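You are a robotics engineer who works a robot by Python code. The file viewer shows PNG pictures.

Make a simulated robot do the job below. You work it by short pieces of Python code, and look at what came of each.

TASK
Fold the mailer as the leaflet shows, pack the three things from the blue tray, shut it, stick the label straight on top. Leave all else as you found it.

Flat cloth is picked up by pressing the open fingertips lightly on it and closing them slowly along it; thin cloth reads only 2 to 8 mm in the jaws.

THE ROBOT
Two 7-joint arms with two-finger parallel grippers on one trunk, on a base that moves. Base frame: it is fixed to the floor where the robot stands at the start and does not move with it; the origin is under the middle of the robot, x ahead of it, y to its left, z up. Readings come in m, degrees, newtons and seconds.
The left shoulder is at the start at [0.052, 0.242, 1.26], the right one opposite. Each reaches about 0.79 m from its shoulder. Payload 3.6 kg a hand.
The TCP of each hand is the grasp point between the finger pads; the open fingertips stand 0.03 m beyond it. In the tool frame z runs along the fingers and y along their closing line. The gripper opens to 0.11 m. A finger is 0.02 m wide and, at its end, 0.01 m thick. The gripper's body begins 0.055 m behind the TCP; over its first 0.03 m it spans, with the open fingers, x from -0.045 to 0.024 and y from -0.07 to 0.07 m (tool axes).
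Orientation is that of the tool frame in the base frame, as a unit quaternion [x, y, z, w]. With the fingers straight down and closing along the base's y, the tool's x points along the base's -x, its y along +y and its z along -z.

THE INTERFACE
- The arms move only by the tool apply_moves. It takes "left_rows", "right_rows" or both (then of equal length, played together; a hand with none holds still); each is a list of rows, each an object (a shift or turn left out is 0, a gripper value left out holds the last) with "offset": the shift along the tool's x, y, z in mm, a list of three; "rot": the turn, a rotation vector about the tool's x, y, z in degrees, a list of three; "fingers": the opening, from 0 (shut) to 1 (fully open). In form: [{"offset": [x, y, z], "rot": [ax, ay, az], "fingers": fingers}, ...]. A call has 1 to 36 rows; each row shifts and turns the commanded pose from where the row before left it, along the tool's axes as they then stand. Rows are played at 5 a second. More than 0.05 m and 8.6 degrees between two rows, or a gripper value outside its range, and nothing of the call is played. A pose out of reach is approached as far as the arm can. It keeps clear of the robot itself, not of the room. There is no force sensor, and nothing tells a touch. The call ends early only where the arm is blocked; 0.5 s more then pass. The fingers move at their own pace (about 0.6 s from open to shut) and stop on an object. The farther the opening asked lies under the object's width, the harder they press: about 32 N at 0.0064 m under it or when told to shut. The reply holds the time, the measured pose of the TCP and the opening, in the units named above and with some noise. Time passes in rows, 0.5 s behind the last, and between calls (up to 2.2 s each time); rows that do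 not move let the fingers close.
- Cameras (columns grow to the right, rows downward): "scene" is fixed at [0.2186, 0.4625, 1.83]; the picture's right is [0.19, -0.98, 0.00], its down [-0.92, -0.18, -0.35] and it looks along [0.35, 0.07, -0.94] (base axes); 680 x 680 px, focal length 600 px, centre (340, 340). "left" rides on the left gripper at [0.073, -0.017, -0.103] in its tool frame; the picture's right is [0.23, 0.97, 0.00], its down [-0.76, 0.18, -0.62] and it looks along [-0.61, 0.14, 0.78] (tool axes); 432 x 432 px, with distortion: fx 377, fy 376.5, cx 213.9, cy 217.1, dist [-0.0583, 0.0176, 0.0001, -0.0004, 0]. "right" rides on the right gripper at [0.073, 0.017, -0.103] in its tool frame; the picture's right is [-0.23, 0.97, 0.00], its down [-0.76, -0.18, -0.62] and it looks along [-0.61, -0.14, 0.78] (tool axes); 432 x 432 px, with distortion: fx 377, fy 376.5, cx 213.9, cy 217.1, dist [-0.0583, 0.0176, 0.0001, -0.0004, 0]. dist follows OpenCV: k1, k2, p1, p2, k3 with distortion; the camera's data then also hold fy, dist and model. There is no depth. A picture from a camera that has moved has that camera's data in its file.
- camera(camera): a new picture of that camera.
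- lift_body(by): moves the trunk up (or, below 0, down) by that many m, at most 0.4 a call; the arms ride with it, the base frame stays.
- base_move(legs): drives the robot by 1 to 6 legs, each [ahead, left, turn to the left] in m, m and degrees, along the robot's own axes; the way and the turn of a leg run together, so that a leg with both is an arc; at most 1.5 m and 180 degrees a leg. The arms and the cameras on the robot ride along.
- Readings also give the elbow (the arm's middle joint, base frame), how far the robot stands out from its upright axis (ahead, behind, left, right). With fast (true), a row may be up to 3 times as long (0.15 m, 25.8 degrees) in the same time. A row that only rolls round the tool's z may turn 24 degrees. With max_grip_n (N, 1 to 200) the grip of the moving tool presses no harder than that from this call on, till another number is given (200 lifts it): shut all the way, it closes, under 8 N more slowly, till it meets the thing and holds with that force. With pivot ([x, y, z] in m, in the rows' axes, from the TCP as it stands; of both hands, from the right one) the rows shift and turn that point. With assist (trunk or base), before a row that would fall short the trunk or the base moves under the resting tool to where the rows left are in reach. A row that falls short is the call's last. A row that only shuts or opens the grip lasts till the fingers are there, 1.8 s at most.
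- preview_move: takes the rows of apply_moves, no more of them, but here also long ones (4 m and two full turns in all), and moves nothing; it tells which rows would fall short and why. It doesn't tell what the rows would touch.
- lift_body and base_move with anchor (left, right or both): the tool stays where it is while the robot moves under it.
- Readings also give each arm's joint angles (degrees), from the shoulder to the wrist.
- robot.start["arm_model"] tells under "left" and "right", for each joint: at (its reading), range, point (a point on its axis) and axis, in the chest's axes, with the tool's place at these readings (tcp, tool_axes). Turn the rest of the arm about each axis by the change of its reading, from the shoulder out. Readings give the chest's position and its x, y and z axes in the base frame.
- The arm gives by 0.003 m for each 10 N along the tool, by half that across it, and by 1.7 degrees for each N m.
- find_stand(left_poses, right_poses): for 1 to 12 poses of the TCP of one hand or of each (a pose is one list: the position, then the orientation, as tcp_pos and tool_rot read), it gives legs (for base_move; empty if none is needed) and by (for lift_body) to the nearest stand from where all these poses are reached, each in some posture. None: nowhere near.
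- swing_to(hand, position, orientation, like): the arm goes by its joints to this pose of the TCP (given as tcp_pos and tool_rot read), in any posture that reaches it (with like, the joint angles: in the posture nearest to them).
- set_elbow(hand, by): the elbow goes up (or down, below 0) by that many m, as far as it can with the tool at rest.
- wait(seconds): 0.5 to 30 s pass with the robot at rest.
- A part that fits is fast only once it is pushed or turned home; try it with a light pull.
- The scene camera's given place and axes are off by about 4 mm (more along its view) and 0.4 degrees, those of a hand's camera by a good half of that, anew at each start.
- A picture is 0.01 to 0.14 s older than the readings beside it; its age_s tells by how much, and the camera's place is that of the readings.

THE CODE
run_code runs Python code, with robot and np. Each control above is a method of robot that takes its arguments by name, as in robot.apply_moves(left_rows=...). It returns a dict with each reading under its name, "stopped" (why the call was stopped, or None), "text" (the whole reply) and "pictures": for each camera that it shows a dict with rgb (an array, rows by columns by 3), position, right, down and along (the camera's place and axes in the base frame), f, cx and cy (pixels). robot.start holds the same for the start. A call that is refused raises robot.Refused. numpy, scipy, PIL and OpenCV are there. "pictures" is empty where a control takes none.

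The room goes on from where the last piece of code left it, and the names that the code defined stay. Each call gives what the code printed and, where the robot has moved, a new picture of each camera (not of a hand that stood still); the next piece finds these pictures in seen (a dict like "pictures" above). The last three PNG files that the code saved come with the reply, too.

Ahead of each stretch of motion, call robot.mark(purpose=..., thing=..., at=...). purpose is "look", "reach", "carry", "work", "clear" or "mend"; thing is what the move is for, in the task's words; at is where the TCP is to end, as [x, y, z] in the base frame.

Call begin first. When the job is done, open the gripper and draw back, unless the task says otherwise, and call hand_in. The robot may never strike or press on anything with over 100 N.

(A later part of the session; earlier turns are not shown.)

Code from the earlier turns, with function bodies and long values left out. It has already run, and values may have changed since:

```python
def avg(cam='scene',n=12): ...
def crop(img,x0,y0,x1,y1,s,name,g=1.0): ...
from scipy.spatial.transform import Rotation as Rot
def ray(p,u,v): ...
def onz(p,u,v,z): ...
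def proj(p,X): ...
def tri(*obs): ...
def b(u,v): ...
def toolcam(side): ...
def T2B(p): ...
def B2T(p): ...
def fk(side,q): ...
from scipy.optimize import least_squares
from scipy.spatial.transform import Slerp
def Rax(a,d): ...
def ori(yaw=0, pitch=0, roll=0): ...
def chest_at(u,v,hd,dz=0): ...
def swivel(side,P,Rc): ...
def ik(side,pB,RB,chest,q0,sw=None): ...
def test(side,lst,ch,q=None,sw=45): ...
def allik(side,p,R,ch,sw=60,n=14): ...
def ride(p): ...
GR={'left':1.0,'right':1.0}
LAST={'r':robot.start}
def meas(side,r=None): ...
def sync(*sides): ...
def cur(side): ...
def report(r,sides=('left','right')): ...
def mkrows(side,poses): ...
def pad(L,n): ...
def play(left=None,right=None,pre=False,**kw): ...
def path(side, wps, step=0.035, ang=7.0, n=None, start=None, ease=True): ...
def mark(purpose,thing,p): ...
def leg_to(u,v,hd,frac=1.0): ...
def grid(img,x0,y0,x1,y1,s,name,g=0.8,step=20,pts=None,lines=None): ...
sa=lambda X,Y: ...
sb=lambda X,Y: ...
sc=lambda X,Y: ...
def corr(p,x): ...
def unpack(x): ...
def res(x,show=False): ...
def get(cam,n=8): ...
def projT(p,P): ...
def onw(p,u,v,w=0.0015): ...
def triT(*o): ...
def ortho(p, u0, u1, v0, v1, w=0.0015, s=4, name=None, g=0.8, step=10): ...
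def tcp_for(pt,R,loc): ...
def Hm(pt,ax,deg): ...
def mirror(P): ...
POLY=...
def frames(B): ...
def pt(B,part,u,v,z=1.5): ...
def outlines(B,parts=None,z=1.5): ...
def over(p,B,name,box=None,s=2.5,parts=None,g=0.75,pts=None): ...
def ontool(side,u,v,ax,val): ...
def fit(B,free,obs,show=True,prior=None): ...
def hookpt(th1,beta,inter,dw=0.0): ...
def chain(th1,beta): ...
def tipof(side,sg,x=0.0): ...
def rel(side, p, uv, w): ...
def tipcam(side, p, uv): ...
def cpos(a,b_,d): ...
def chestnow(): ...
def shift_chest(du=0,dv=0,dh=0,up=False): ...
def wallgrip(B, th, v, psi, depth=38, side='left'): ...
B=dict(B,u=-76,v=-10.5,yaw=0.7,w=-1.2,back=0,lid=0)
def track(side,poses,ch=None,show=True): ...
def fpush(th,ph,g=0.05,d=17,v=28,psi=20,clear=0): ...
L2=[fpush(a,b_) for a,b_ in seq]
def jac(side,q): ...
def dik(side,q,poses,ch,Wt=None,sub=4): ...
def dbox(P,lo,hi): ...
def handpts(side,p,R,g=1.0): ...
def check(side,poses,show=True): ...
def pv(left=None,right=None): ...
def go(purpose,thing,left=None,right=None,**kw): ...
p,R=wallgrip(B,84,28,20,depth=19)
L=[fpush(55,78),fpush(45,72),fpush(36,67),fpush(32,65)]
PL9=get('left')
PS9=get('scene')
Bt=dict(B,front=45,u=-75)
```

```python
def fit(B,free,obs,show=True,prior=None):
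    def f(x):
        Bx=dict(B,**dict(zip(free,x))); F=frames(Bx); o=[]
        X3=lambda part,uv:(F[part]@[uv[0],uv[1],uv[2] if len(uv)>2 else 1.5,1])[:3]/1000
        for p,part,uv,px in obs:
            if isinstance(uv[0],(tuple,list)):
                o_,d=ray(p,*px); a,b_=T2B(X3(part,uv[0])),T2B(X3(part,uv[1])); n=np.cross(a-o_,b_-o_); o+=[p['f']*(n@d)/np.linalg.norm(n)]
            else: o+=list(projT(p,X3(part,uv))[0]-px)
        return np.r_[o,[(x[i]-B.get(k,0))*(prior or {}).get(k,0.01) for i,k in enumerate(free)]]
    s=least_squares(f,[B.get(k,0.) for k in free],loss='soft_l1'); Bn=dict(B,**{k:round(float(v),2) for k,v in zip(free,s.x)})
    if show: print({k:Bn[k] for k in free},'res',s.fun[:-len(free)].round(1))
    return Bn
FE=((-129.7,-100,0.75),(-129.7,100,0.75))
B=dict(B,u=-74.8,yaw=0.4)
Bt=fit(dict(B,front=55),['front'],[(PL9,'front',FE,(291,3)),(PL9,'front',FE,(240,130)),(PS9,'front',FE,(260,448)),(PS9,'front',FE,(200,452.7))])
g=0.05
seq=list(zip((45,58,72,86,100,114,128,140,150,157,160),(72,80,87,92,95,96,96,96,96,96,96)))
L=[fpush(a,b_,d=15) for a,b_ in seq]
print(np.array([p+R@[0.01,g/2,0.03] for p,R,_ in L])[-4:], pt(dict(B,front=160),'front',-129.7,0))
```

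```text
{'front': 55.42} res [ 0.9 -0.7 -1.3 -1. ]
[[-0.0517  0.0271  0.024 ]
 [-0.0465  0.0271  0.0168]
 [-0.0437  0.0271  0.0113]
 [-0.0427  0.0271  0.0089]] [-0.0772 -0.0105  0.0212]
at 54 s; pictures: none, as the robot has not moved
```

```python
p,R=cur('right')
Rr=[(p+[0,0,0.009],R),(p+[0.012,0.003,0.012],R),(p+[0.021,0.005,0.008],R),(p+[0.021,0.005,0.0],R)]
L0=[fpush(34,66,d=15),fpush(37,68,d=15),fpush(41,70,d=15),fpush(45,72,d=15)]
r=go('work','mailer front wall',left=L0+L[1:],right=Rr,at=L)
PL9=get('left'); PS9=get('scene'); Bt=dict(B,front=160)
over(PL9,Bt,'b.png',s=3,box=(0,0,432,300)); over(PS9,Bt,'a.png',s=4,box=(100,340,380,490))
```

```text
left {'Lwall': (0.053, 2, 5)} q min [  45    5  -75   45   83 -104  -56] max [ 67  41 -65 107 116 -71 -42] end elbow [-0.33  0.09  0.29]
right {} q min [ 40  14 -51  81  65 -88  13] max [ 42  15 -50  87  66 -85  18] end elbow [-0.09 -0.4   0.19]
14 rows: every row is in reach
t 57.6 stopped: None
  left tcp [-0.0664  0.0269  0.0502] err mm [-2.2 -0.9  7.2] deg [-0.   1.2 -0.1] w 0.0521 elbow [-0.324  0.088  0.294] q [  68    4  -73   44  114 -104  -55]
  right tcp [-0.0251 -0.0366  0.0326] err mm [1.5 0.2 6.4] deg [ 0.4 -0.2  0.2] w 0.0488 elbow [-0.09  -0.396  0.192] q [ 42  14 -50  82  66 -85  13]
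at 58 s; pictures: scene, right, left, b.png, a.png
```

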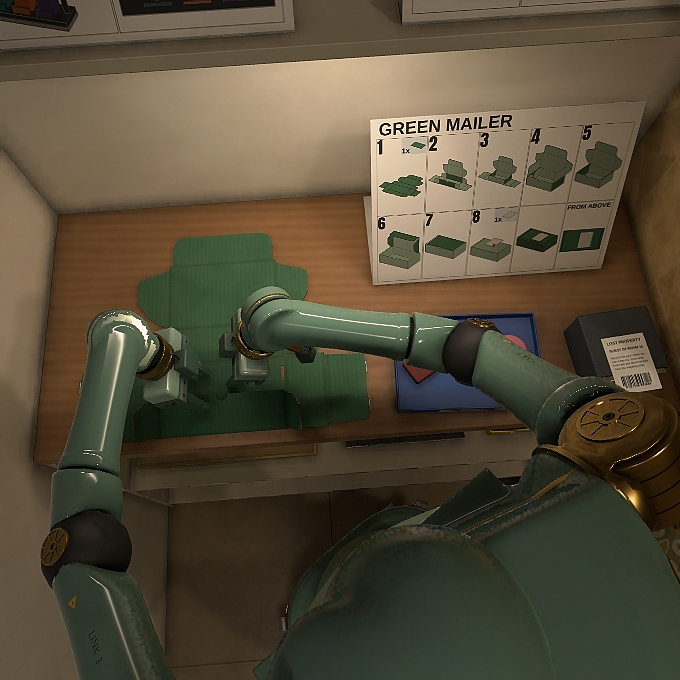

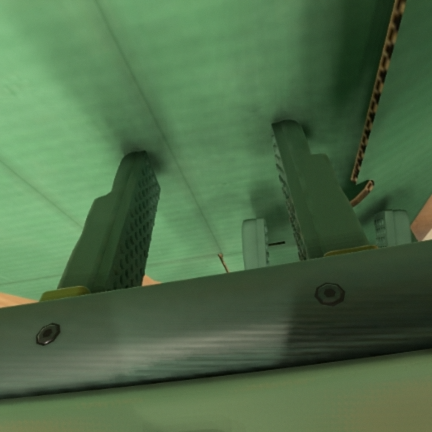

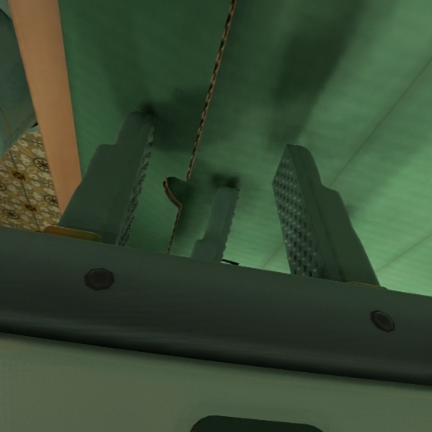

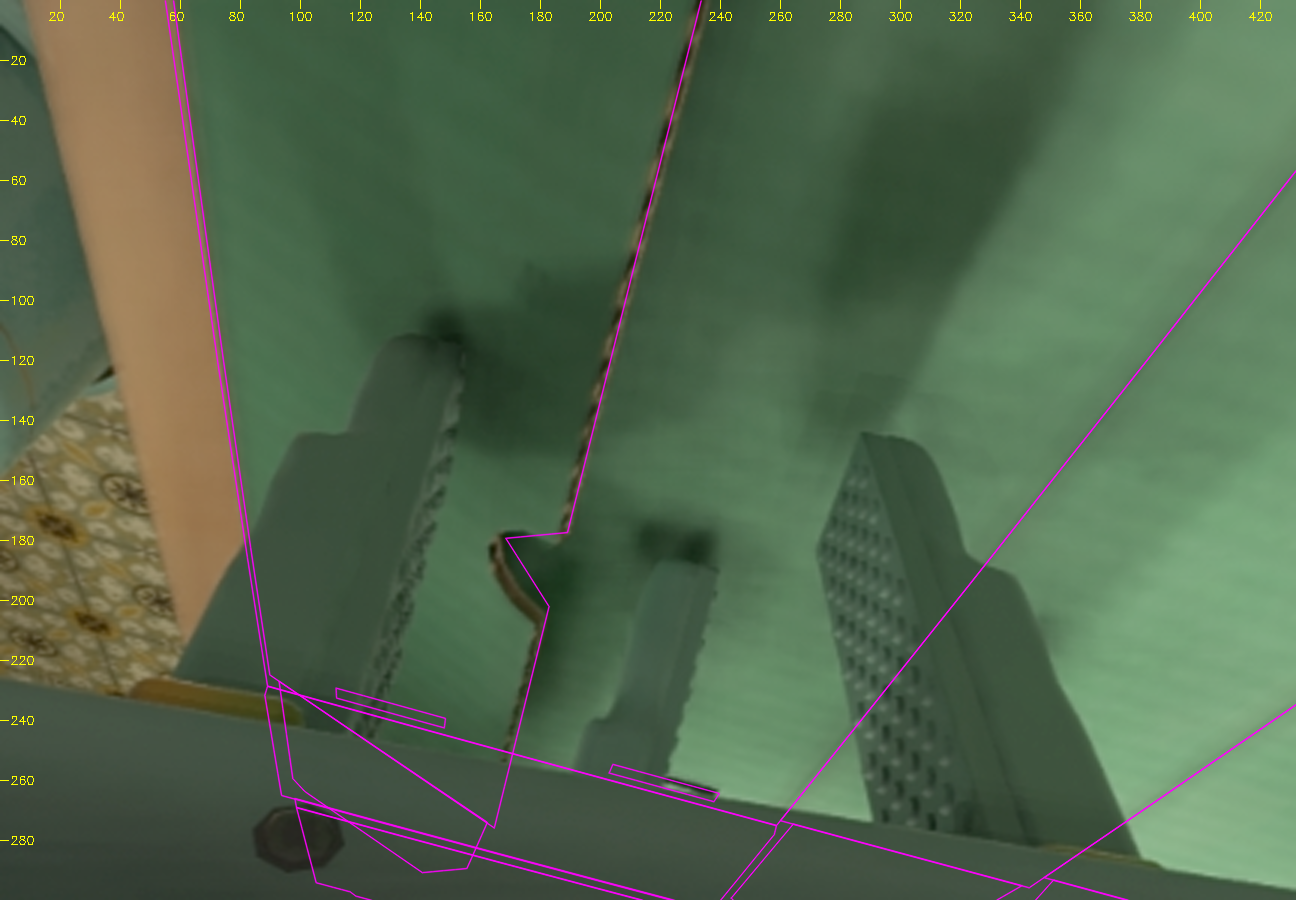

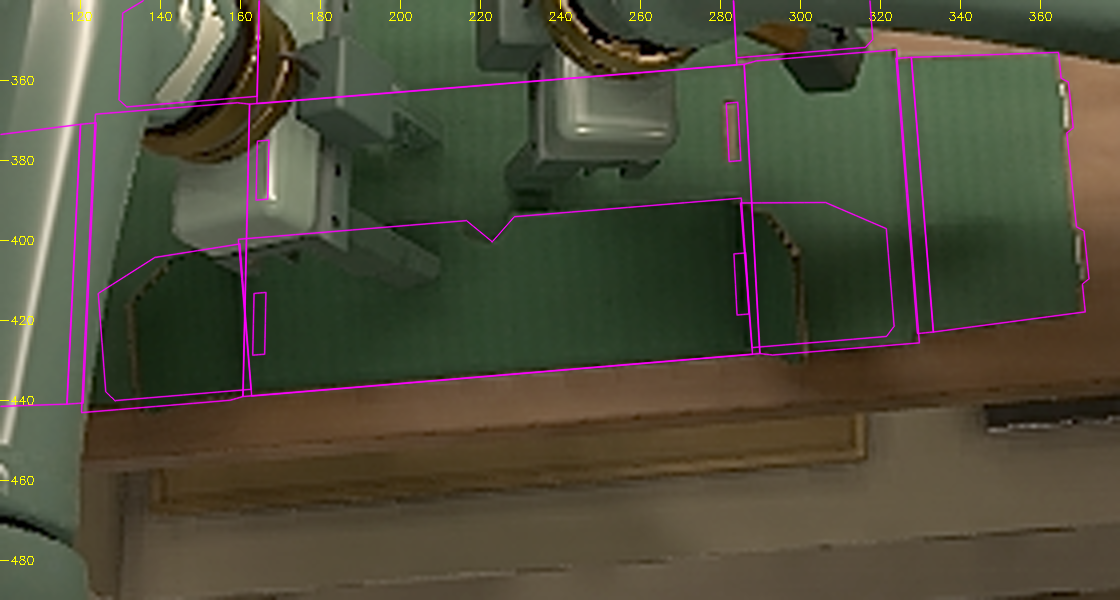

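```python
seq=list(zip((153,142,128,113,98,84,72,63,58),(96,96,96,95,93,91,88,86,85)))
L=[fpush(a,b_,d=15) for a,b_ in seq]
r=go('work','mailer front wall',left=L)
PL9=get('left'); PS9=get('scene'); PR9=get('right'); Bt=dict(B,front=85)
over(PL9,Bt,'b.png',s=3,box=(0,0,432,300)); over(PS9,Bt,'a.png',s=4,box=(100,340,380,490))
```

```text
left {} q min [  59    5  -74   46  104 -104  -55] max [ 67  30 -71  91 115 -92 -43] end elbow [-0.44  0.17  0.27]
9 rows: every row is in reach
t 61.4 stopped: None
  left tcp [-0.1492  0.0267  0.0705] err mm [ 1.6 -0.6  0.5] deg [0.3 0.1 0.2] w 0.0498 elbow [-0.444  0.172  0.27 ] q [ 59  30 -71  91 104 -93 -43]
  right tcp [-0.025  -0.0364  0.0326] err mm [1.7 0.4 6.4] deg [ 0.2 -0.2  0.2] w 0.0488 elbow [-0.091 -0.398  0.195] q [ 42  14 -50  82  66 -86  14]
at 61 s; pictures: scene, left, b.png, a.png
```

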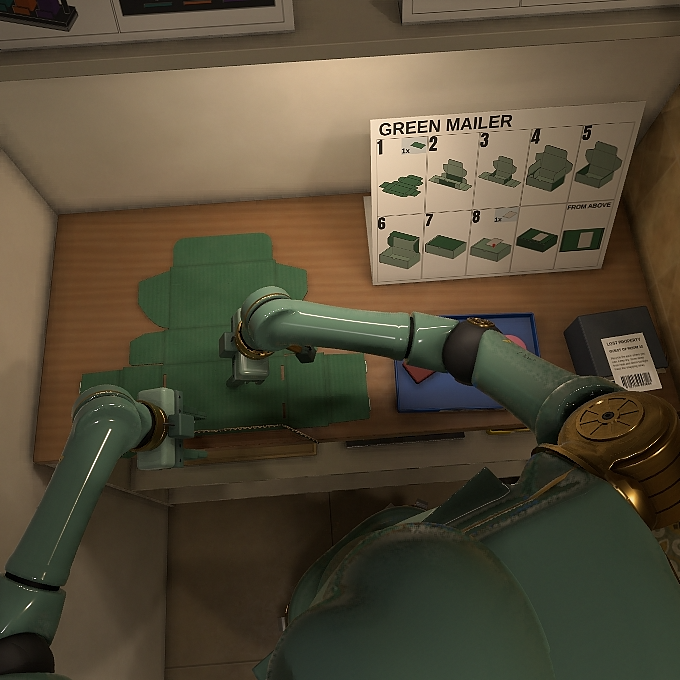

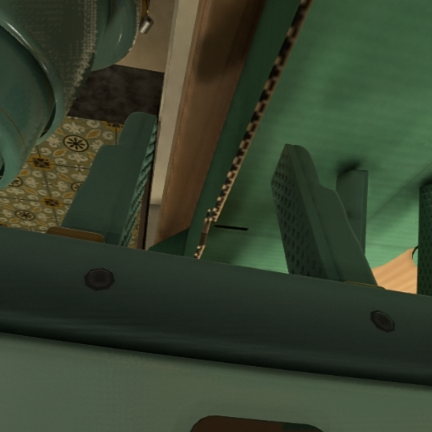

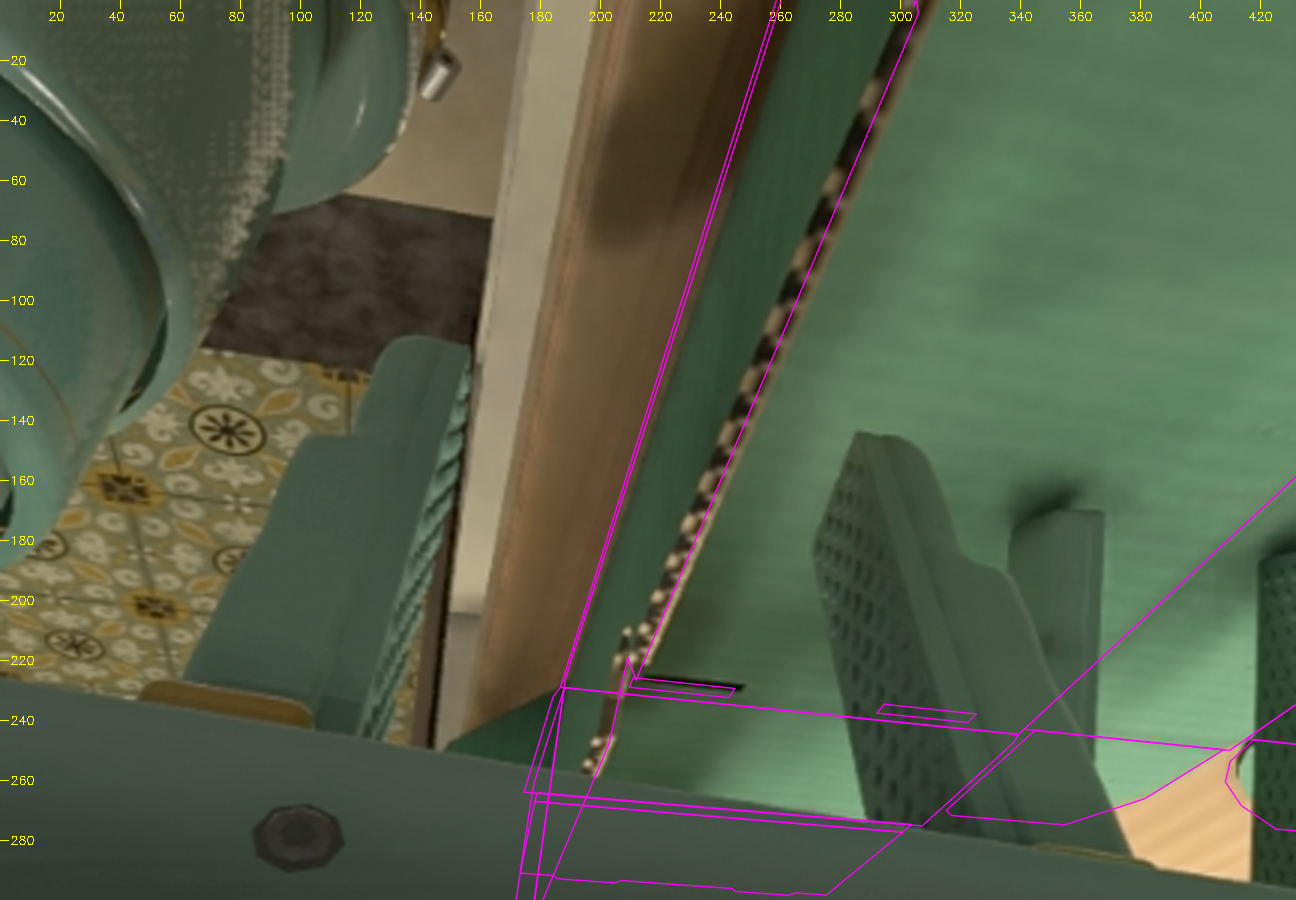

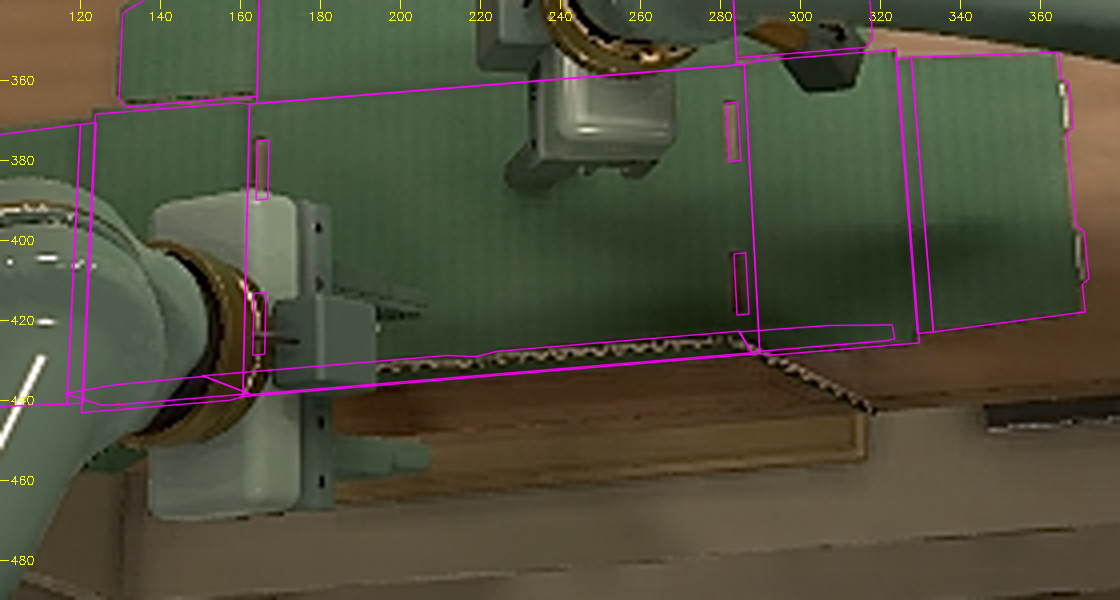

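```python
obs=[(PL9,'front',FE,(304,5)),(PL9,'front',FE,(254,130)),(PL9,'front',FE,(218,210)),(PS9,'front',FE,(260,427.2)),(PS9,'front',FE,(205,431.2)),
(PL9,'base',((-47,-101.5),(-20,-101.5)),(235,228)),(PL9,'base',(-20.5,-101.5),(248,229.3)),(PS9,'innR',(-58,-245),(370.3,417.5)),(PS9,'innR',(34,-246.5),(365.5,365.5)),(PS9,'base',(34,101.5),(165,381.5)),(PS9,'base',(34,-101.5),(282.5,372.3)),
(PS9,'earFR',(-112,-164.5,0.75),(318.3,442.5))]
B=fit(dict(B,front=83,earFR=-30),['u','v','yaw','front','earFR'],obs); B['earFL']=-28
over(PR9,B,'b.png',s=3,box=(0,0,432,300))
```

```text
{'u': -72.68, 'v': -8.61, 'yaw': 0.21, 'front': 83.42, 'earFR': -32.13} res [-0.7  2.   0.3 -2.  -1.6 -0.6 -1.3  0.6 -0.4 -0.3  0.1 -0.2 -0.5 -0.6 -0.3 -0.5 -1.  -0.4]
at 61 s; pictures: b.png
```

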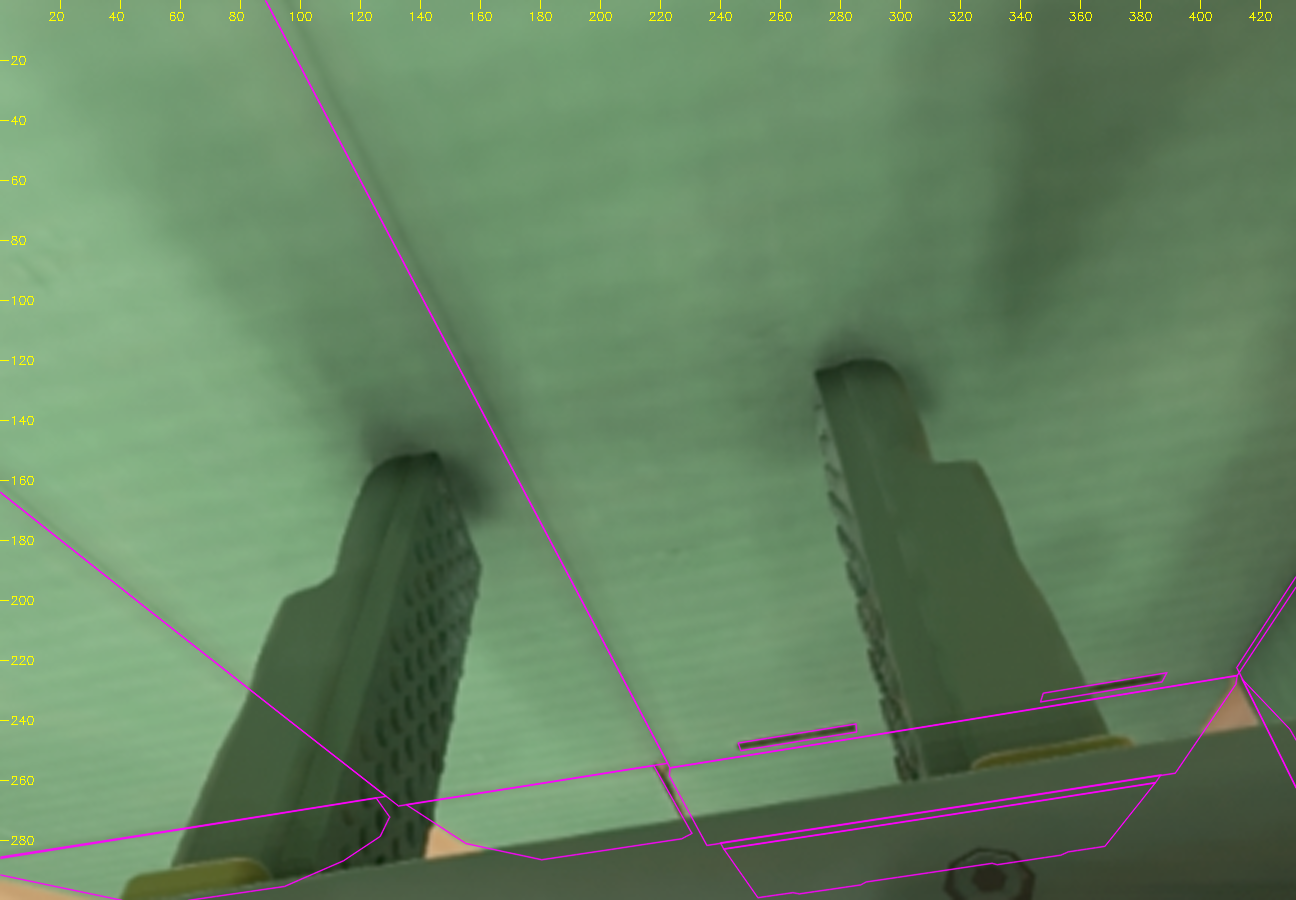

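```python
B['front']=85
HOLD=dict(v=28,psi=20,depth=48)
p,R=wallgrip(B,85,**HOLD)
L=path('left',[(p,R,0.3)],step=0.015)+[(p,R,0.0)]
r=go('reach','mailer front wall',left=L)
def earpose(B,part,e,r=38,g=0.06,psi=20,h=33,clear=0):
    # right/left hand, jaws closing across the front wall; the rear finger pushes the front ear, which stands at e degrees
    sd=1 if part[-1]=='L' else -1; F=frames(B)['front']; R=wallgrip(B,B['front'],0,psi*sd,side='left' if sd>0 else 'right')[1]
    er=np.radians(e); d=np.array([np.sin(er),np.cos(er)]); n=np.array([-np.cos(er),np.sin(er)])   # (into the box, outwards)
    c=r*d+n*(4.5*abs(n[0])+9.4*abs(n[1])+1+clear)
    pad_=(F@[-64.2-h,sd*(104.5+c[1]),0.75+c[0]-4.5,1])[:3]/1000
    return (tcp_for(pad_,R,[0,sd*g/2,0.03]),R,g/0.11)
e0=earpose(B,'earFR',-32,clear=10)
pr,Rp=cur('right')
Rr=path('right',[(pr+[-0.003,-0.012,0.04],Rp),(pr+[-0.06,-0.05,0.088],e0[1]),(e0[0]+[0.01,-0.005,0.05],e0[1],e0[2]),e0],step=0.04)
print(np.array([p+R@[0,-g*0.055,0.03] for p,R,g in Rr]),np.array([p+R@[0,g*0.055,0.03] for p,R,g in Rr]))
pv(right=Rr)
```

```text
left {} q min [ 57  28 -71  85 101 -92 -48] max [ 58  30 -71  90 103 -91 -44] end elbow [-0.44  0.16  0.26]
5 rows: every row is in reach
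t 63.5 stopped: None
  left tcp [-0.1404  0.0303  0.0453] err mm [0.6 0.9 0.2] deg [ 0.3  0.3 -0.1] w 0.0027 elbow [-0.434  0.161  0.253] q [ 57  28 -71  85 102 -91 -48]
  right tcp [-0.025  -0.0364  0.0326] err mm [1.7 0.4 6.4] deg [ 0.2 -0.2  0.2] w 0.0488 elbow [-0.091 -0.398  0.195] q [ 42  14 -50  82  66 -86  14]
[[-0.0025 -0.0274  0.0145]
 [-0.0055 -0.0372  0.0418]
 [-0.0243 -0.054   0.0701]
 [-0.0542 -0.0728  0.0876]
 [-0.0849 -0.0927  0.088 ]
 [-0.1221 -0.1156  0.0862]
 [-0.1548 -0.1341  0.0829]
 [-0.1722 -0.1402  0.0771]
 [-0.1794 -0.1382  0.0473]
 [-0.1806 -0.1352  0.0288]] [[-0.052  -0.028   0.0145]
 [-0.055  -0.0378  0.0416]
 [-0.0737 -0.0543  0.0681]
 [-0.1035 -0.073   0.0836]
 [-0.1366 -0.0929  0.0834]
 [-0.1766 -0.1158  0.0815]
 [-0.2122 -0.1343  0.0779]
 [-0.232  -0.1404  0.0718]
 [-0.2392 -0.1384  0.0421]
 [-0.2403 -0.1355  0.0236]]
right {} q min [  29   15  -70   85   57 -126   16] max [ 43  23 -50 132  75 -88  67] end elbow [-0.13 -0.47  0.16]
10 rows: every row is in reach
at 64 s; pictures: scene, left
```

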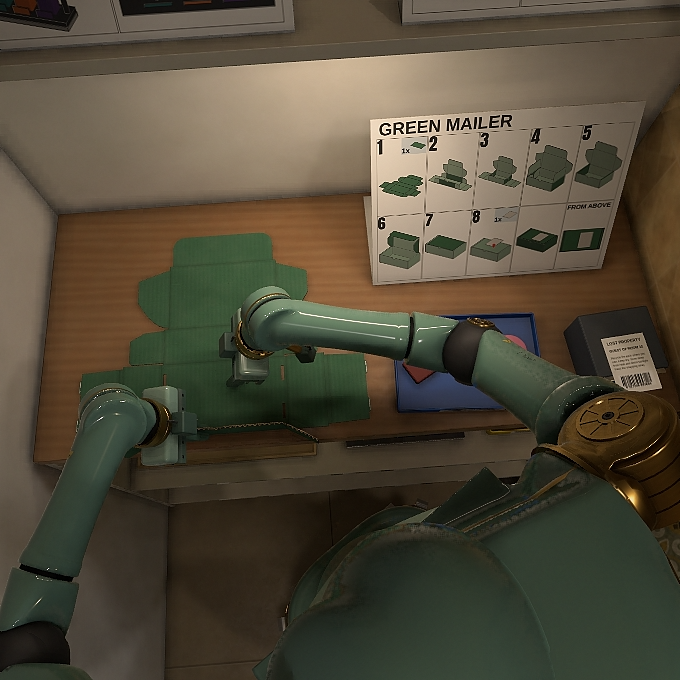

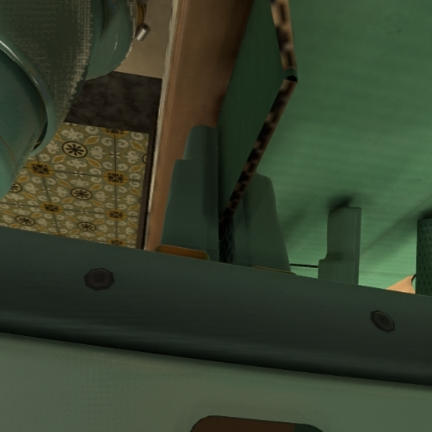

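```python
def earfold(B,part,e_start,gend=0.006,psi=20,h=33):
    sd=1 if part[-1]=='L' else -1
    rows=[earpose(B,part,e,psi=psi,h=h) for e in list(np.arange(e_start,130,22))+[135]]
    F=frames(B)['front']; R=rows[0][1]
    for vv,g in ((68,0.04),(66,0.022),(66,gend),(66,gend)):
        c=(F@[-64.2-h,sd*vv,0.75+1.0,1])[:3]/1000; rows.append((tcp_for(c,R,[0,0,0.03]),R,g/0.11))
    return rows
e0=earpose(B,'earFR',-32,clear=15)
Rr=path('right',[(pr+[-0.003,-0.012,0.04],Rp),(pr+[-0.06,-0.05,0.088],e0[1]),(e0[0]+[0.004,-0.005,0.05],e0[1],e0[2]),e0],step=0.04)
r=go('reach','mailer front ear',right=Rr)
R2=earfold(B,'earFR',-30)
r=go('work','mailer front ear',right=R2)
PR9=get('right'); over(PR9,dict(B,earFR=175),'b.png',s=3,box=(0,0,432,300))
```

```text
right {} q min [  29   15  -71   85   57 -127   16] max [ 43  22 -50 132  75 -88  69] end elbow [-0.13 -0.47  0.16]
10 rows: every row is in reach
t 66.7 stopped: None
  left tcp [-0.1411  0.0298  0.0463] err mm [-0.1  0.4  1.2] deg [ 0.3  0.2 -0.2] w 0.0027 elbow [-0.434  0.165  0.255] q [ 57  28 -71  85 101 -91 -48]
  right tcp [-0.2174 -0.1456  0.0536] err mm [-0.3 -2.6 -0.3] deg [-0.   0.1  0.3] w 0.0603 elbow [-0.124 -0.472  0.162] q [  30   23  -71  126   57 -114   60]
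right {} q min [  30   19  -70  110   58 -112   48] max [  40   30  -65  127   64 -105   58] end elbow [-0.09 -0.43  0.18]
13 rows: every row is in reach
t 69.8 stopped: None
  left tcp [-0.1418  0.0301  0.0455] err mm [-0.8  0.7  0.4] deg [ 0.4  0.5 -0.3] w 0.0027 elbow [-0.432  0.163  0.256] q [ 57  28 -71  85 102 -91 -48]
  right tcp [-0.14   -0.0861  0.0614] err mm [ 1.  -1.   0.8] deg [ 0.1 -0.6 -0.4] w 0.0084 elbow [-0.094 -0.43   0.184] q [  39   19  -66  111   63 -106   48]
at 70 s; pictures: scene, right, b.png
```

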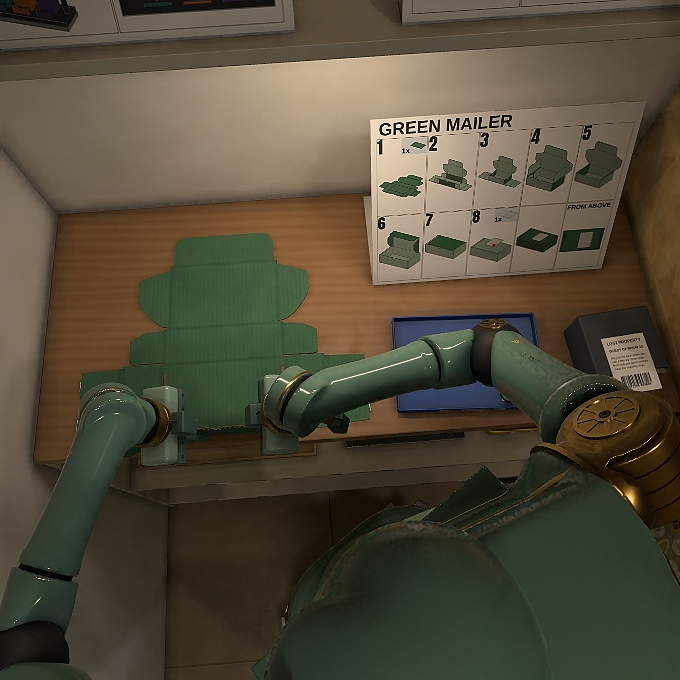

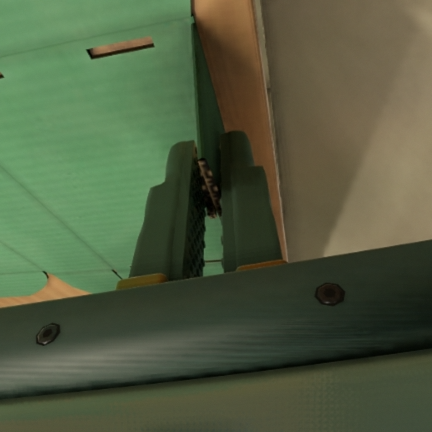

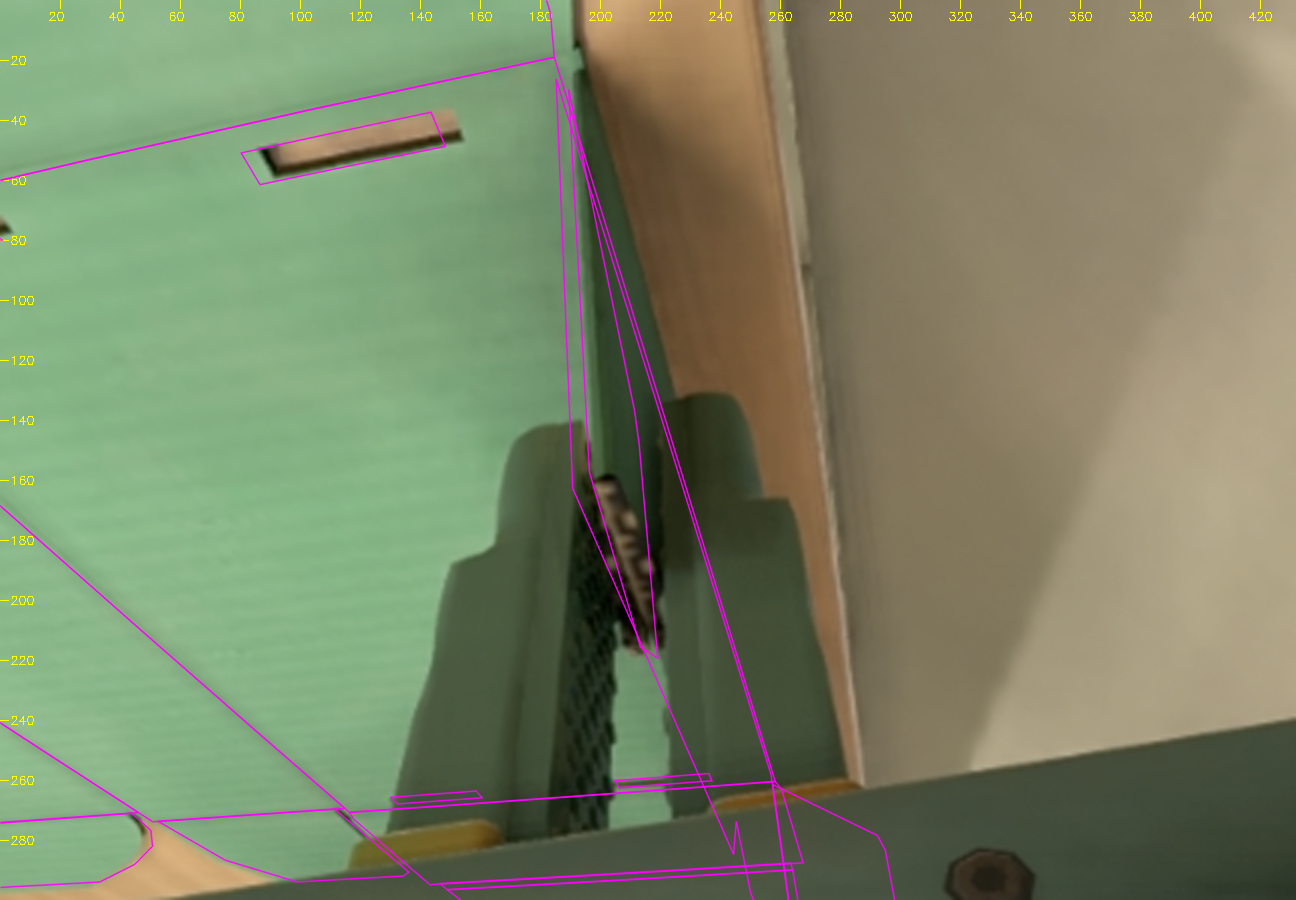

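```python
a=earpose(B,'earFR',140); b_=earpose(B,'earFR',110); c=earpose(B,'earFR',85)
Rr=[(R2[-3][0],R2[-3][1],0.3),a,(b_[0]-0.008*b_[1][:,2],b_[1],b_[2]),(c[0]-0.028*c[1][:,2],c[1],c[2]),(c[0]-0.055*c[1][:,2]+[0.005,-0.01,0],c[1],c[2])]
r=go('clear','mailer front ear',right=Rr)
PR9=get('right'); PS9=get('scene'); over(PR9,dict(B,earFR=88),'b.png',s=3,box=(0,0,432,300))
```

```text
right {} q min [  37   19  -65  110   64 -115   48] max [  40   33  -62  131   75 -106   57] end elbow [-0.07 -0.49  0.21]
5 rows: every row is in reach
t 71.5 stopped: None
  left tcp [-0.1403  0.0302  0.0451] err mm [0.7 0.8 0. ] deg [ 0.3  0.1 -0.3] w 0.0027 elbow [-0.435  0.163  0.255] q [ 57  28 -71  86 101 -91 -48]
  right tcp [-0.1392 -0.1686  0.109 ] err mm [-0.5 -2.2 -3.2] deg [ 0.3 -0.2 -0.1] w 0.0595 elbow [-0.066 -0.497  0.206] q [  38   33  -62  132   74 -114   57]
at 72 s; pictures: scene, right, b.png
```

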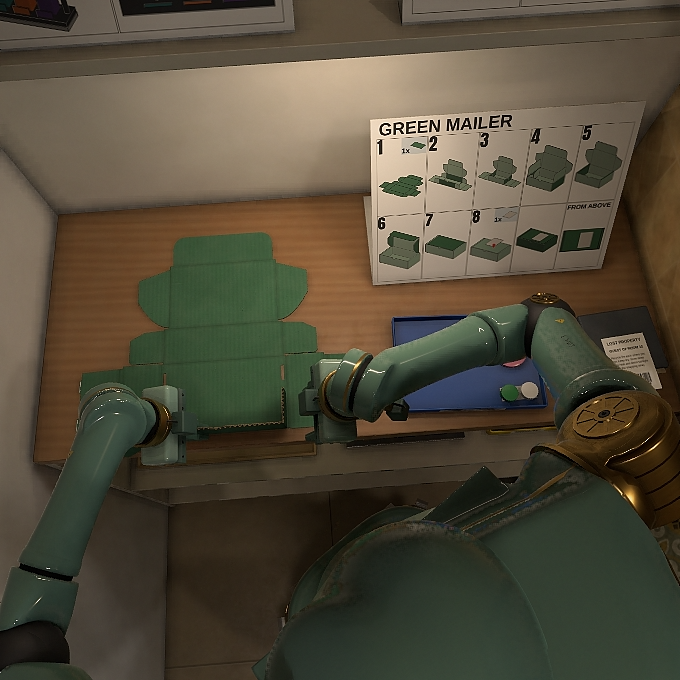

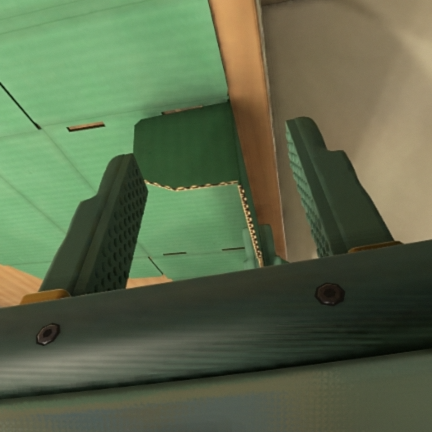

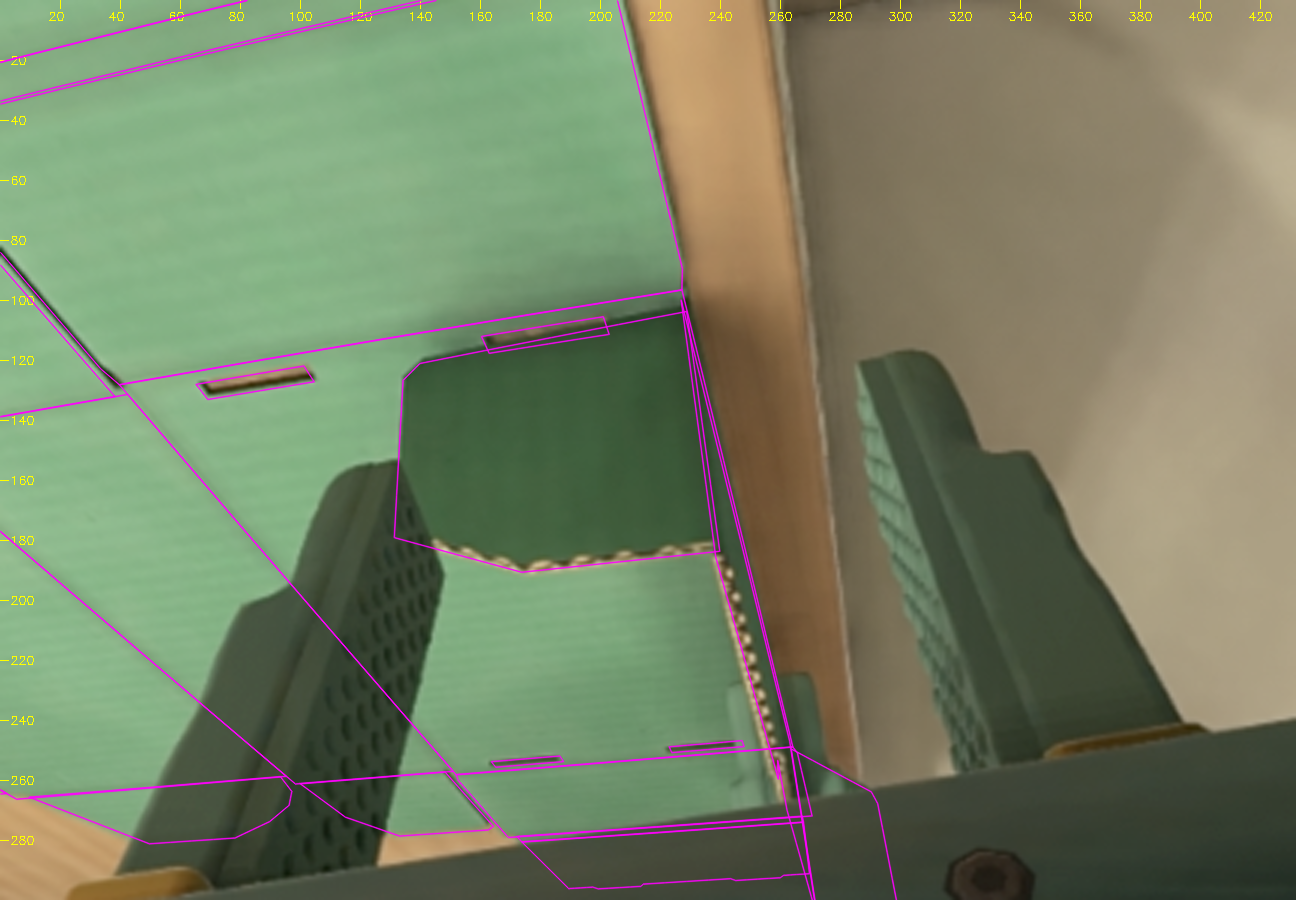

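```python
B['earFR']=88; BT=dict(B)
def tilted(B,alpha,lift,**kw):
    c0=pt(B,'base',-64.2,0,0.75)*1000; Bn=dict(B,pit=-alpha,**kw); c1=pt(Bn,'base',-64.2,0,0.75)*1000; d=c0-c1+[0,0,lift]
    Bn['u']+=d[0]; Bn['v']+=d[1]; Bn['w']+=d[2]; return Bn
def holdpose(Bx): return wallgrip(Bx,Bx['front'],**HOLD)+(0.0,)
def lidgrip(Bx,g=0.0,out=0,tilt=15,s=188,vt=-79):
    F=frames(Bx)['lid']; t=np.radians(tilt); z=F[:3,:3]@[-np.sin(t),np.cos(t),0]; x=F[:3,:3]@[np.cos(t),np.sin(t),0]; R=np.c_[x,np.cross(z,x),z]
    tip=(F@[s,vt,0.75,1])[:3]/1000-z*out/1000; return (tip-0.03*z,R,g/0.11)
Bup=tilted(BT,35,25,front=76,back=-3,lid=-2)
Lup=[holdpose(tilted(BT,a,l,front=f)) for a,l,f in ((0,1,83),(1,4,78),(6,9,76),(13,14,76),(20,19,76),(27,23,76),(33,25,76),(35,25,76))]
pre=lidgrip(Bup,0.07,out=88); gr=lidgrip(Bup,0.07)
print(pre[0],pre[1].round(2),cur('right')[1].round(2))
Rr=path('right',[(pre[0]*0.5+cur('right')[0]*0.5+[0,-0.03,0.02],Slerp([0,1],Rot.from_matrix([cur('right')[1],pre[1]]))(0.5).as_matrix()),pre],ang=8)
fold=[(35,25,76,5,0),(31,23,78,15,0),(25,19,80,28,0),(18,14,82,42,0),(11,8,84,56,0),(5,3,85,69,0),(1,0,85,80,0),(0,0,85,90,-2),(0,0,85,102,-12),(0,0,85,114,-24),(0,0,85,126,-36),(0,0,85,137,-47),(0,0,85,146,-56),(0,0,85,150,-60)]
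Bs=[tilted(BT,a,l,front=f,back=t,lid=b_) for a,l,f,t,b_ in fold]
R3=Rr+path('right',[gr],start=pre)+[lidgrip(x) for x in Bs]
print(len(Rr),len(R3)); check('right',R3); check('left',Lup+[holdpose(x) for x in Bs]); pv(right=R3[:36]); pv(left=Lup)
```

```text
[ 0.1015 -0.201   0.1773] [[ 0.84  0.5  -0.23]
 [ 0.26  0.    0.97]
 [ 0.48 -0.87 -0.13]] [[ 0.03 -1.    0.08]
 [-0.94 -0.    0.34]
 [-0.34 -0.09 -0.94]]
19 38
right {'tray': (0.045, 37, 20), 'post': (0.046, 10, 5), 'table': (0.056, 37, 19), 'leaf2': (0.027, 23, 10), 'leaf3': (-0.022, 18, 10), 'leaf4': (-0.01, 18, 23)} q min [  32   34  -93   78  -22 -113 -110] max [ 69  72 -57 140  73  54  54] end elbow [-0.06 -0.58  0.23]
left {} q min [ 29  28 -71  86  65 -91 -77] max [ 57  45 -57 110 101 -39 -48] end elbow [-0.44  0.16  0.26]
right {'tray': (0.055, 35, 20), 'post': (0.046, 10, 5), 'leaf2': (0.027, 23, 10), 'leaf3': (-0.022, 18, 10), 'leaf4': (-0.01, 18, 23)} q min [  32   34  -93   78  -20 -113 -109] max [ 69  72 -57 140  73  54  54] end elbow [-0.06 -0.58  0.25]
36 rows: every row is in reach
left {} q min [ 29  29 -70  88  65 -89 -77] max [ 56  45 -57 110 100 -39 -49] end elbow [-0.58  0.16  0.22]
8 rows: every row is in reach
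at 72 s; pictures: scene
```

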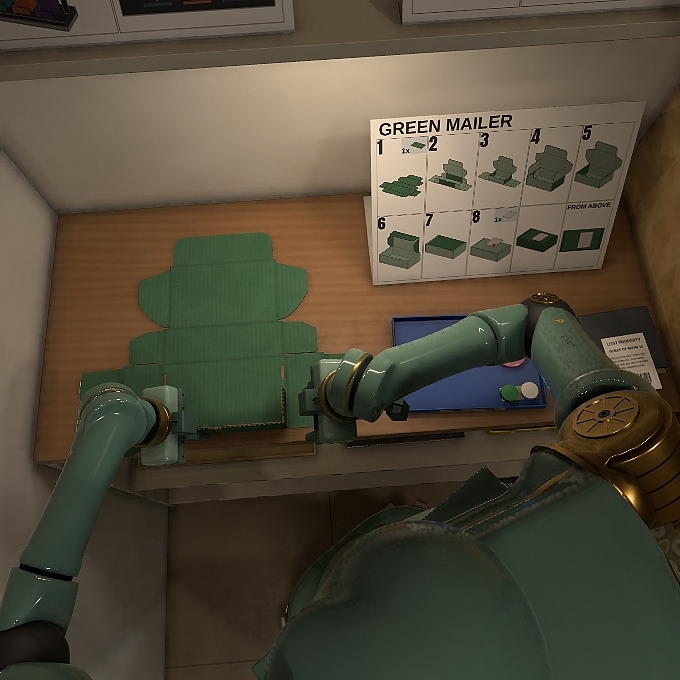

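```python
def tilted(B,alpha,lift,du=0,dv=0,**kw):
    c0=pt(B,'base',-64.2,0,0.75)*1000; Bn=dict(B,pit=-alpha,**kw); c1=pt(Bn,'base',-64.2,0,0.75)*1000; d=c0-c1+[du,dv,lift]
    Bn['u']+=d[0]; Bn['v']+=d[1]; Bn['w']+=d[2]; return Bn
for tilt,s_,al,DU in ((0,212,32,-50),(8,205,32,-50),(15,195,32,-55),(0,212,25,-60)):
    Bup=tilted(BT,al,25,DU,front=76,back=-3,lid=-2)
    kw=dict(tilt=tilt,s=s_); pre=lidgrip(Bup,0.07,out=88,**kw); gr=lidgrip(Bup,0.07,**kw)
    Rr=path('right',[(pre[0]*0.55+cur('right')[0]*0.45+[0.02,0.0,0.0],Slerp([0,1],Rot.from_matrix([cur('right')[1],pre[1]]))(0.5).as_matrix()),pre],ang=8)
    Bs=[tilted(BT,a*al/35,l,DU*l/25,front=f,back=t,lid=b_) for a,l,f,t,b_ in fold]
    R3=Rr+path('right',[gr],start=pre)+[lidgrip(x,**kw) for x in Bs]
    print(tilt,s_,al,len(Rr)); check('right',R3); o=dik('right',LAST['r']['right_joint angles'],R3,chestnow()); print(np.array([x[0][4:] for x in o]).round(0).astype(int).T)
```

```text
0 212 32 18
right {'printer': (0.017, 36, 5), 'tray': (0.019, 36, 10), 'post': (0.057, 13, 5), 'table': (0.045, 36, 19), 'leaf2': (0.043, 22, 10), 'leaf3': (0.02, 19, 23)} q min [   5   30  -63   92  -68 -113 -101] max [ 39  63 -26 134  72  39  54] end elbow [-0.19 -0.57  0.15]
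[[  72   67   60   53   47   39   32   25   17    8   -1  -12  -23  -31  -37  -40  -42  -42  -43  -45  -46  -47  -48  -51  -53  -55  -58  -60  -61  -63  -66
   -67  -67  -68  -68  -67  -67]
 [-113 -109 -103  -96  -87  -78  -69  -59  -49  -39  -30  -20   -9    2   14   25   34   39   37   35   33   31   31   27   26   27   29   31   32   32   29
    27   25   25   25   26   26]
 [  54   46   37   29   20   13    6    0   -5   -8  -11  -12  -14  -19  -28  -38  -46  -50  -49  -47  -44  -43  -42  -45  -49  -56  -64  -73  -81  -89  -93
   -94  -94  -95  -98 -100 -101]]
8 205 32 18
right {'printer': (0.057, 36, 5), 'tray': (0.043, 36, 10), 'table': (0.057, 36, 19), 'leaf2': (0.031, 17, 10), 'leaf3': (0.007, 17, 23), 'leaf4': (0.038, 17, 23)} q min [  21   34  -62   89  -49 -113  -96] max [ 43  65 -54 134  73  42  54] end elbow [-0.1  -0.58  0.2 ]
[[  73   67   61   55   48   42   36   31   25   19   13    7    1   -5  -10  -14  -18  -20  -21  -22  -23  -23  -24  -26  -28  -31  -34  -37  -40  -42  -45
   -46  -46  -47  -47  -48  -49]
 [-113 -108 -101  -93  -84  -74  -64  -53  -42  -32  -21  -11   -1   10   20   30   38   42   41   38   36   34   33   26   24   23   22   21   20   17   11
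     8    6    4    4    5    5]
 [  54   45   35   25   16    7   -1   -8  -15  -21  -27  -32  -37  -43  -49  -55  -61  -64  -63  -61  -59  -58  -57  -59  -62  -66  -72  -78  -84  -89  -92
   -92  -92  -93  -94  -95  -96]]
15 195 32 18
right {'tray': (0.05, 36, 20), 'leaf2': (0.032, 18, 10), 'leaf3': (0.006, 17, 10), 'leaf4': (0.029, 17, 23)} q min [  34   34  -87   87  -27 -113 -103] max [ 63  67 -58 133  73  48  53] end elbow [-0.06 -0.58  0.24]
[[  73   67   61   55   50   45   40   36   33   30   28   26   21   14    7    1   -4   -7   -6   -6   -5   -4   -4   -6   -8  -10  -12  -15  -17  -20  -22
   -23  -23  -24  -25  -26  -27]
 [-113 -108 -100  -91  -81  -71  -60  -49  -38  -27  -16   -5    6   17   26   36   44   48   46   43   40   38   37   29   25   22   20   17   14    9    2
    -2   -4   -6   -6   -6   -6]
 [  53   44   33   23   13    3   -6  -15  -24  -33  -42  -50  -56  -59  -62  -67  -71  -74  -73  -72  -71  -71  -70  -73  -75  -79  -84  -89  -94  -98 -101
  -102 -102 -102 -103 -103 -103]]
0 212 25 17
right {'printer': (0.017, 35, 5), 'tray': (0.019, 35, 10), 'table': (0.045, 35, 19), 'leaf1': (0.032, 16, 10), 'leaf2': (0.019, 15, 23), 'leaf3': (0.011, 16, 23), 'leaf4': (0.053, 16, 23)} q min [   6   30  -62   85  -65 -113 -102] max [ 39  61 -30 133  72  42  54] end elbow [-0.18 -0.57  0.15]
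[[  72   66   58   51   44   36   29   21   12    2   -8  -18  -26  -31  -35  -37  -38  -39  -40  -41  -42  -43  -46  -48  -51  -53  -56  -58  -61  -63  -64
   -65  -65  -65  -65  -65]
 [-113 -108 -100  -91  -81  -71  -61  -50  -39  -29  -18   -7    4   16   28   38   42   41   39   37   35   35   30   30   29   30   31   31   31   28   26
    24   24   24   25   25]
 [  54   45   35   26   17   10    3   -2   -6   -9  -12  -15  -21  -30  -39  -47  -51  -50  -49  -47  -46  -45  -48  -52  -58  -66  -74  -83  -90  -94  -95
   -95  -97  -99 -101 -102]]
at 72 s; pictures: none, as the robot has not moved
```

```python
from matplotlib.path import Path as MPath
SAMP={}
for k,P in POLY.items():
    if k.startswith('slot'): continue
    P=np.array(P,float); U,V=np.meshgrid(np.arange(P[:,0].min(),P[:,0].max(),3),np.arange(P[:,1].min(),P[:,1].max(),3)); Q=np.c_[U.ravel(),V.ravel()]; Q=Q[MPath(P).contains_points(Q)]
    E=np.vstack([np.linspace(a,b_,max(2,int(np.linalg.norm(a-b_)/1.5))) for a,b_ in zip(P,np.roll(P,-1,0))]); Q=np.vstack([Q,E]); SAMP[k]=np.c_[Q,np.full(len(Q),0.75),np.ones(len(Q))]
def hboxes(side,g):
    sg=-1 if side=='left' else 1; h=g*0.055
    return {'f+':([-.01,h,.004],[.01,h+.009,.03]),'F+':([-.01,h,-.055],[.01,h+.016,.004]),'f-':([-.01,-h-.009,.004],[.01,-h,.03]),'F-':([-.01,-h-.016,-.055],[.01,-h,.004]),
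     'body':([-.024,-max(.062,h+.015),-.125],[.024,max(.062,h+.015),-.055]),'box':([-.045,-.02,-.11],[-.024,.02,-.055]),'ring':([-.038,-.038,-.15],[.038,.038,-.125]),'wrist':([-.052,-.052,-.24],[.052,.052,-.15]),'cam':([.04,.018*sg-.016,-.14],[.096,.018*sg+.016,-.097])}
def handpts(side,p,R,g=1.0):
    Q=[np.array([x,y,z]) for k,(lo,hi) in hboxes(side,g).items() if k in('body','box','ring','cam') for x in (lo[0],hi[0]) for y in (lo[1],hi[1]) for z in (lo[2],hi[2])]
    return np.array(Q)@R.T+p,np.zeros(len(Q))
def cardgap(side,poses,Bs,lim=8,skip=()):
    Bs=Bs if isinstance(Bs,list) else [Bs]; n=max(len(poses),len(Bs)); out={}; g=GR[side]
    for i,(ps,Bx) in enumerate(zip(pad(poses,n),pad(Bs,n))):
        F=frames(Bx); g=ps[2] if len(ps)>2 and ps[2] is not None else g
        for k,S_ in SAMP.items():
            if k in skip: continue
            Q=((S_@F[k].T)[:,:3]/1000-ps[0])@ps[1]
            for hb,(lo,hi) in hboxes(side,g).items():
                d=dbox(Q,lo,hi).min()*1000
                if d<lim: out.setdefault((hb,k),[]).append((i,round(float(d),1)))
    for k,v in out.items(): print('  ',side,k,v)
LG=dict(tilt=8,s=205); AL_=36; DU=-60
Bup=tilted(BT,AL_,25,DU,front=76,back=-3,lid=-2)
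pre=lidgrip(Bup,0.07,out=90,**LG)
Rr=path('right',[(pre[0]*0.55+cur('right')[0]*0.45+[0.03,0.0,0.012],Slerp([0,1],Rot.from_matrix([cur('right')[1],pre[1]]))(0.5).as_matrix()),pre],ang=8)
Bl=[BT]*(len(Rr)-7)+[tilted(BT,a,l,d,front=f) for a,l,f,d in ((0,1,83,0),(1,4,78,-2),(6,9,76,-10),(13,14,76,-22),(20,19,76,-35),(27,23,76,-48),(33,25,76,-57),(36,25,76,-60))]
Lup=[cur('left')+(0.0,)]*(len(Rr)-7)+[holdpose(x) for x in Bl[len(Rr)-7:]]
cardgap('right',Rr,Bl,15); pv(Lup,Rr)
```

```text
Traceback (most recent call last):
  File "code56", line 2, in <module>
    from matplotlib.path import Path as MPath
ModuleNotFoundError: No module named 'matplotlib'
at 72 s; pictures: none, as the robot has not moved
```

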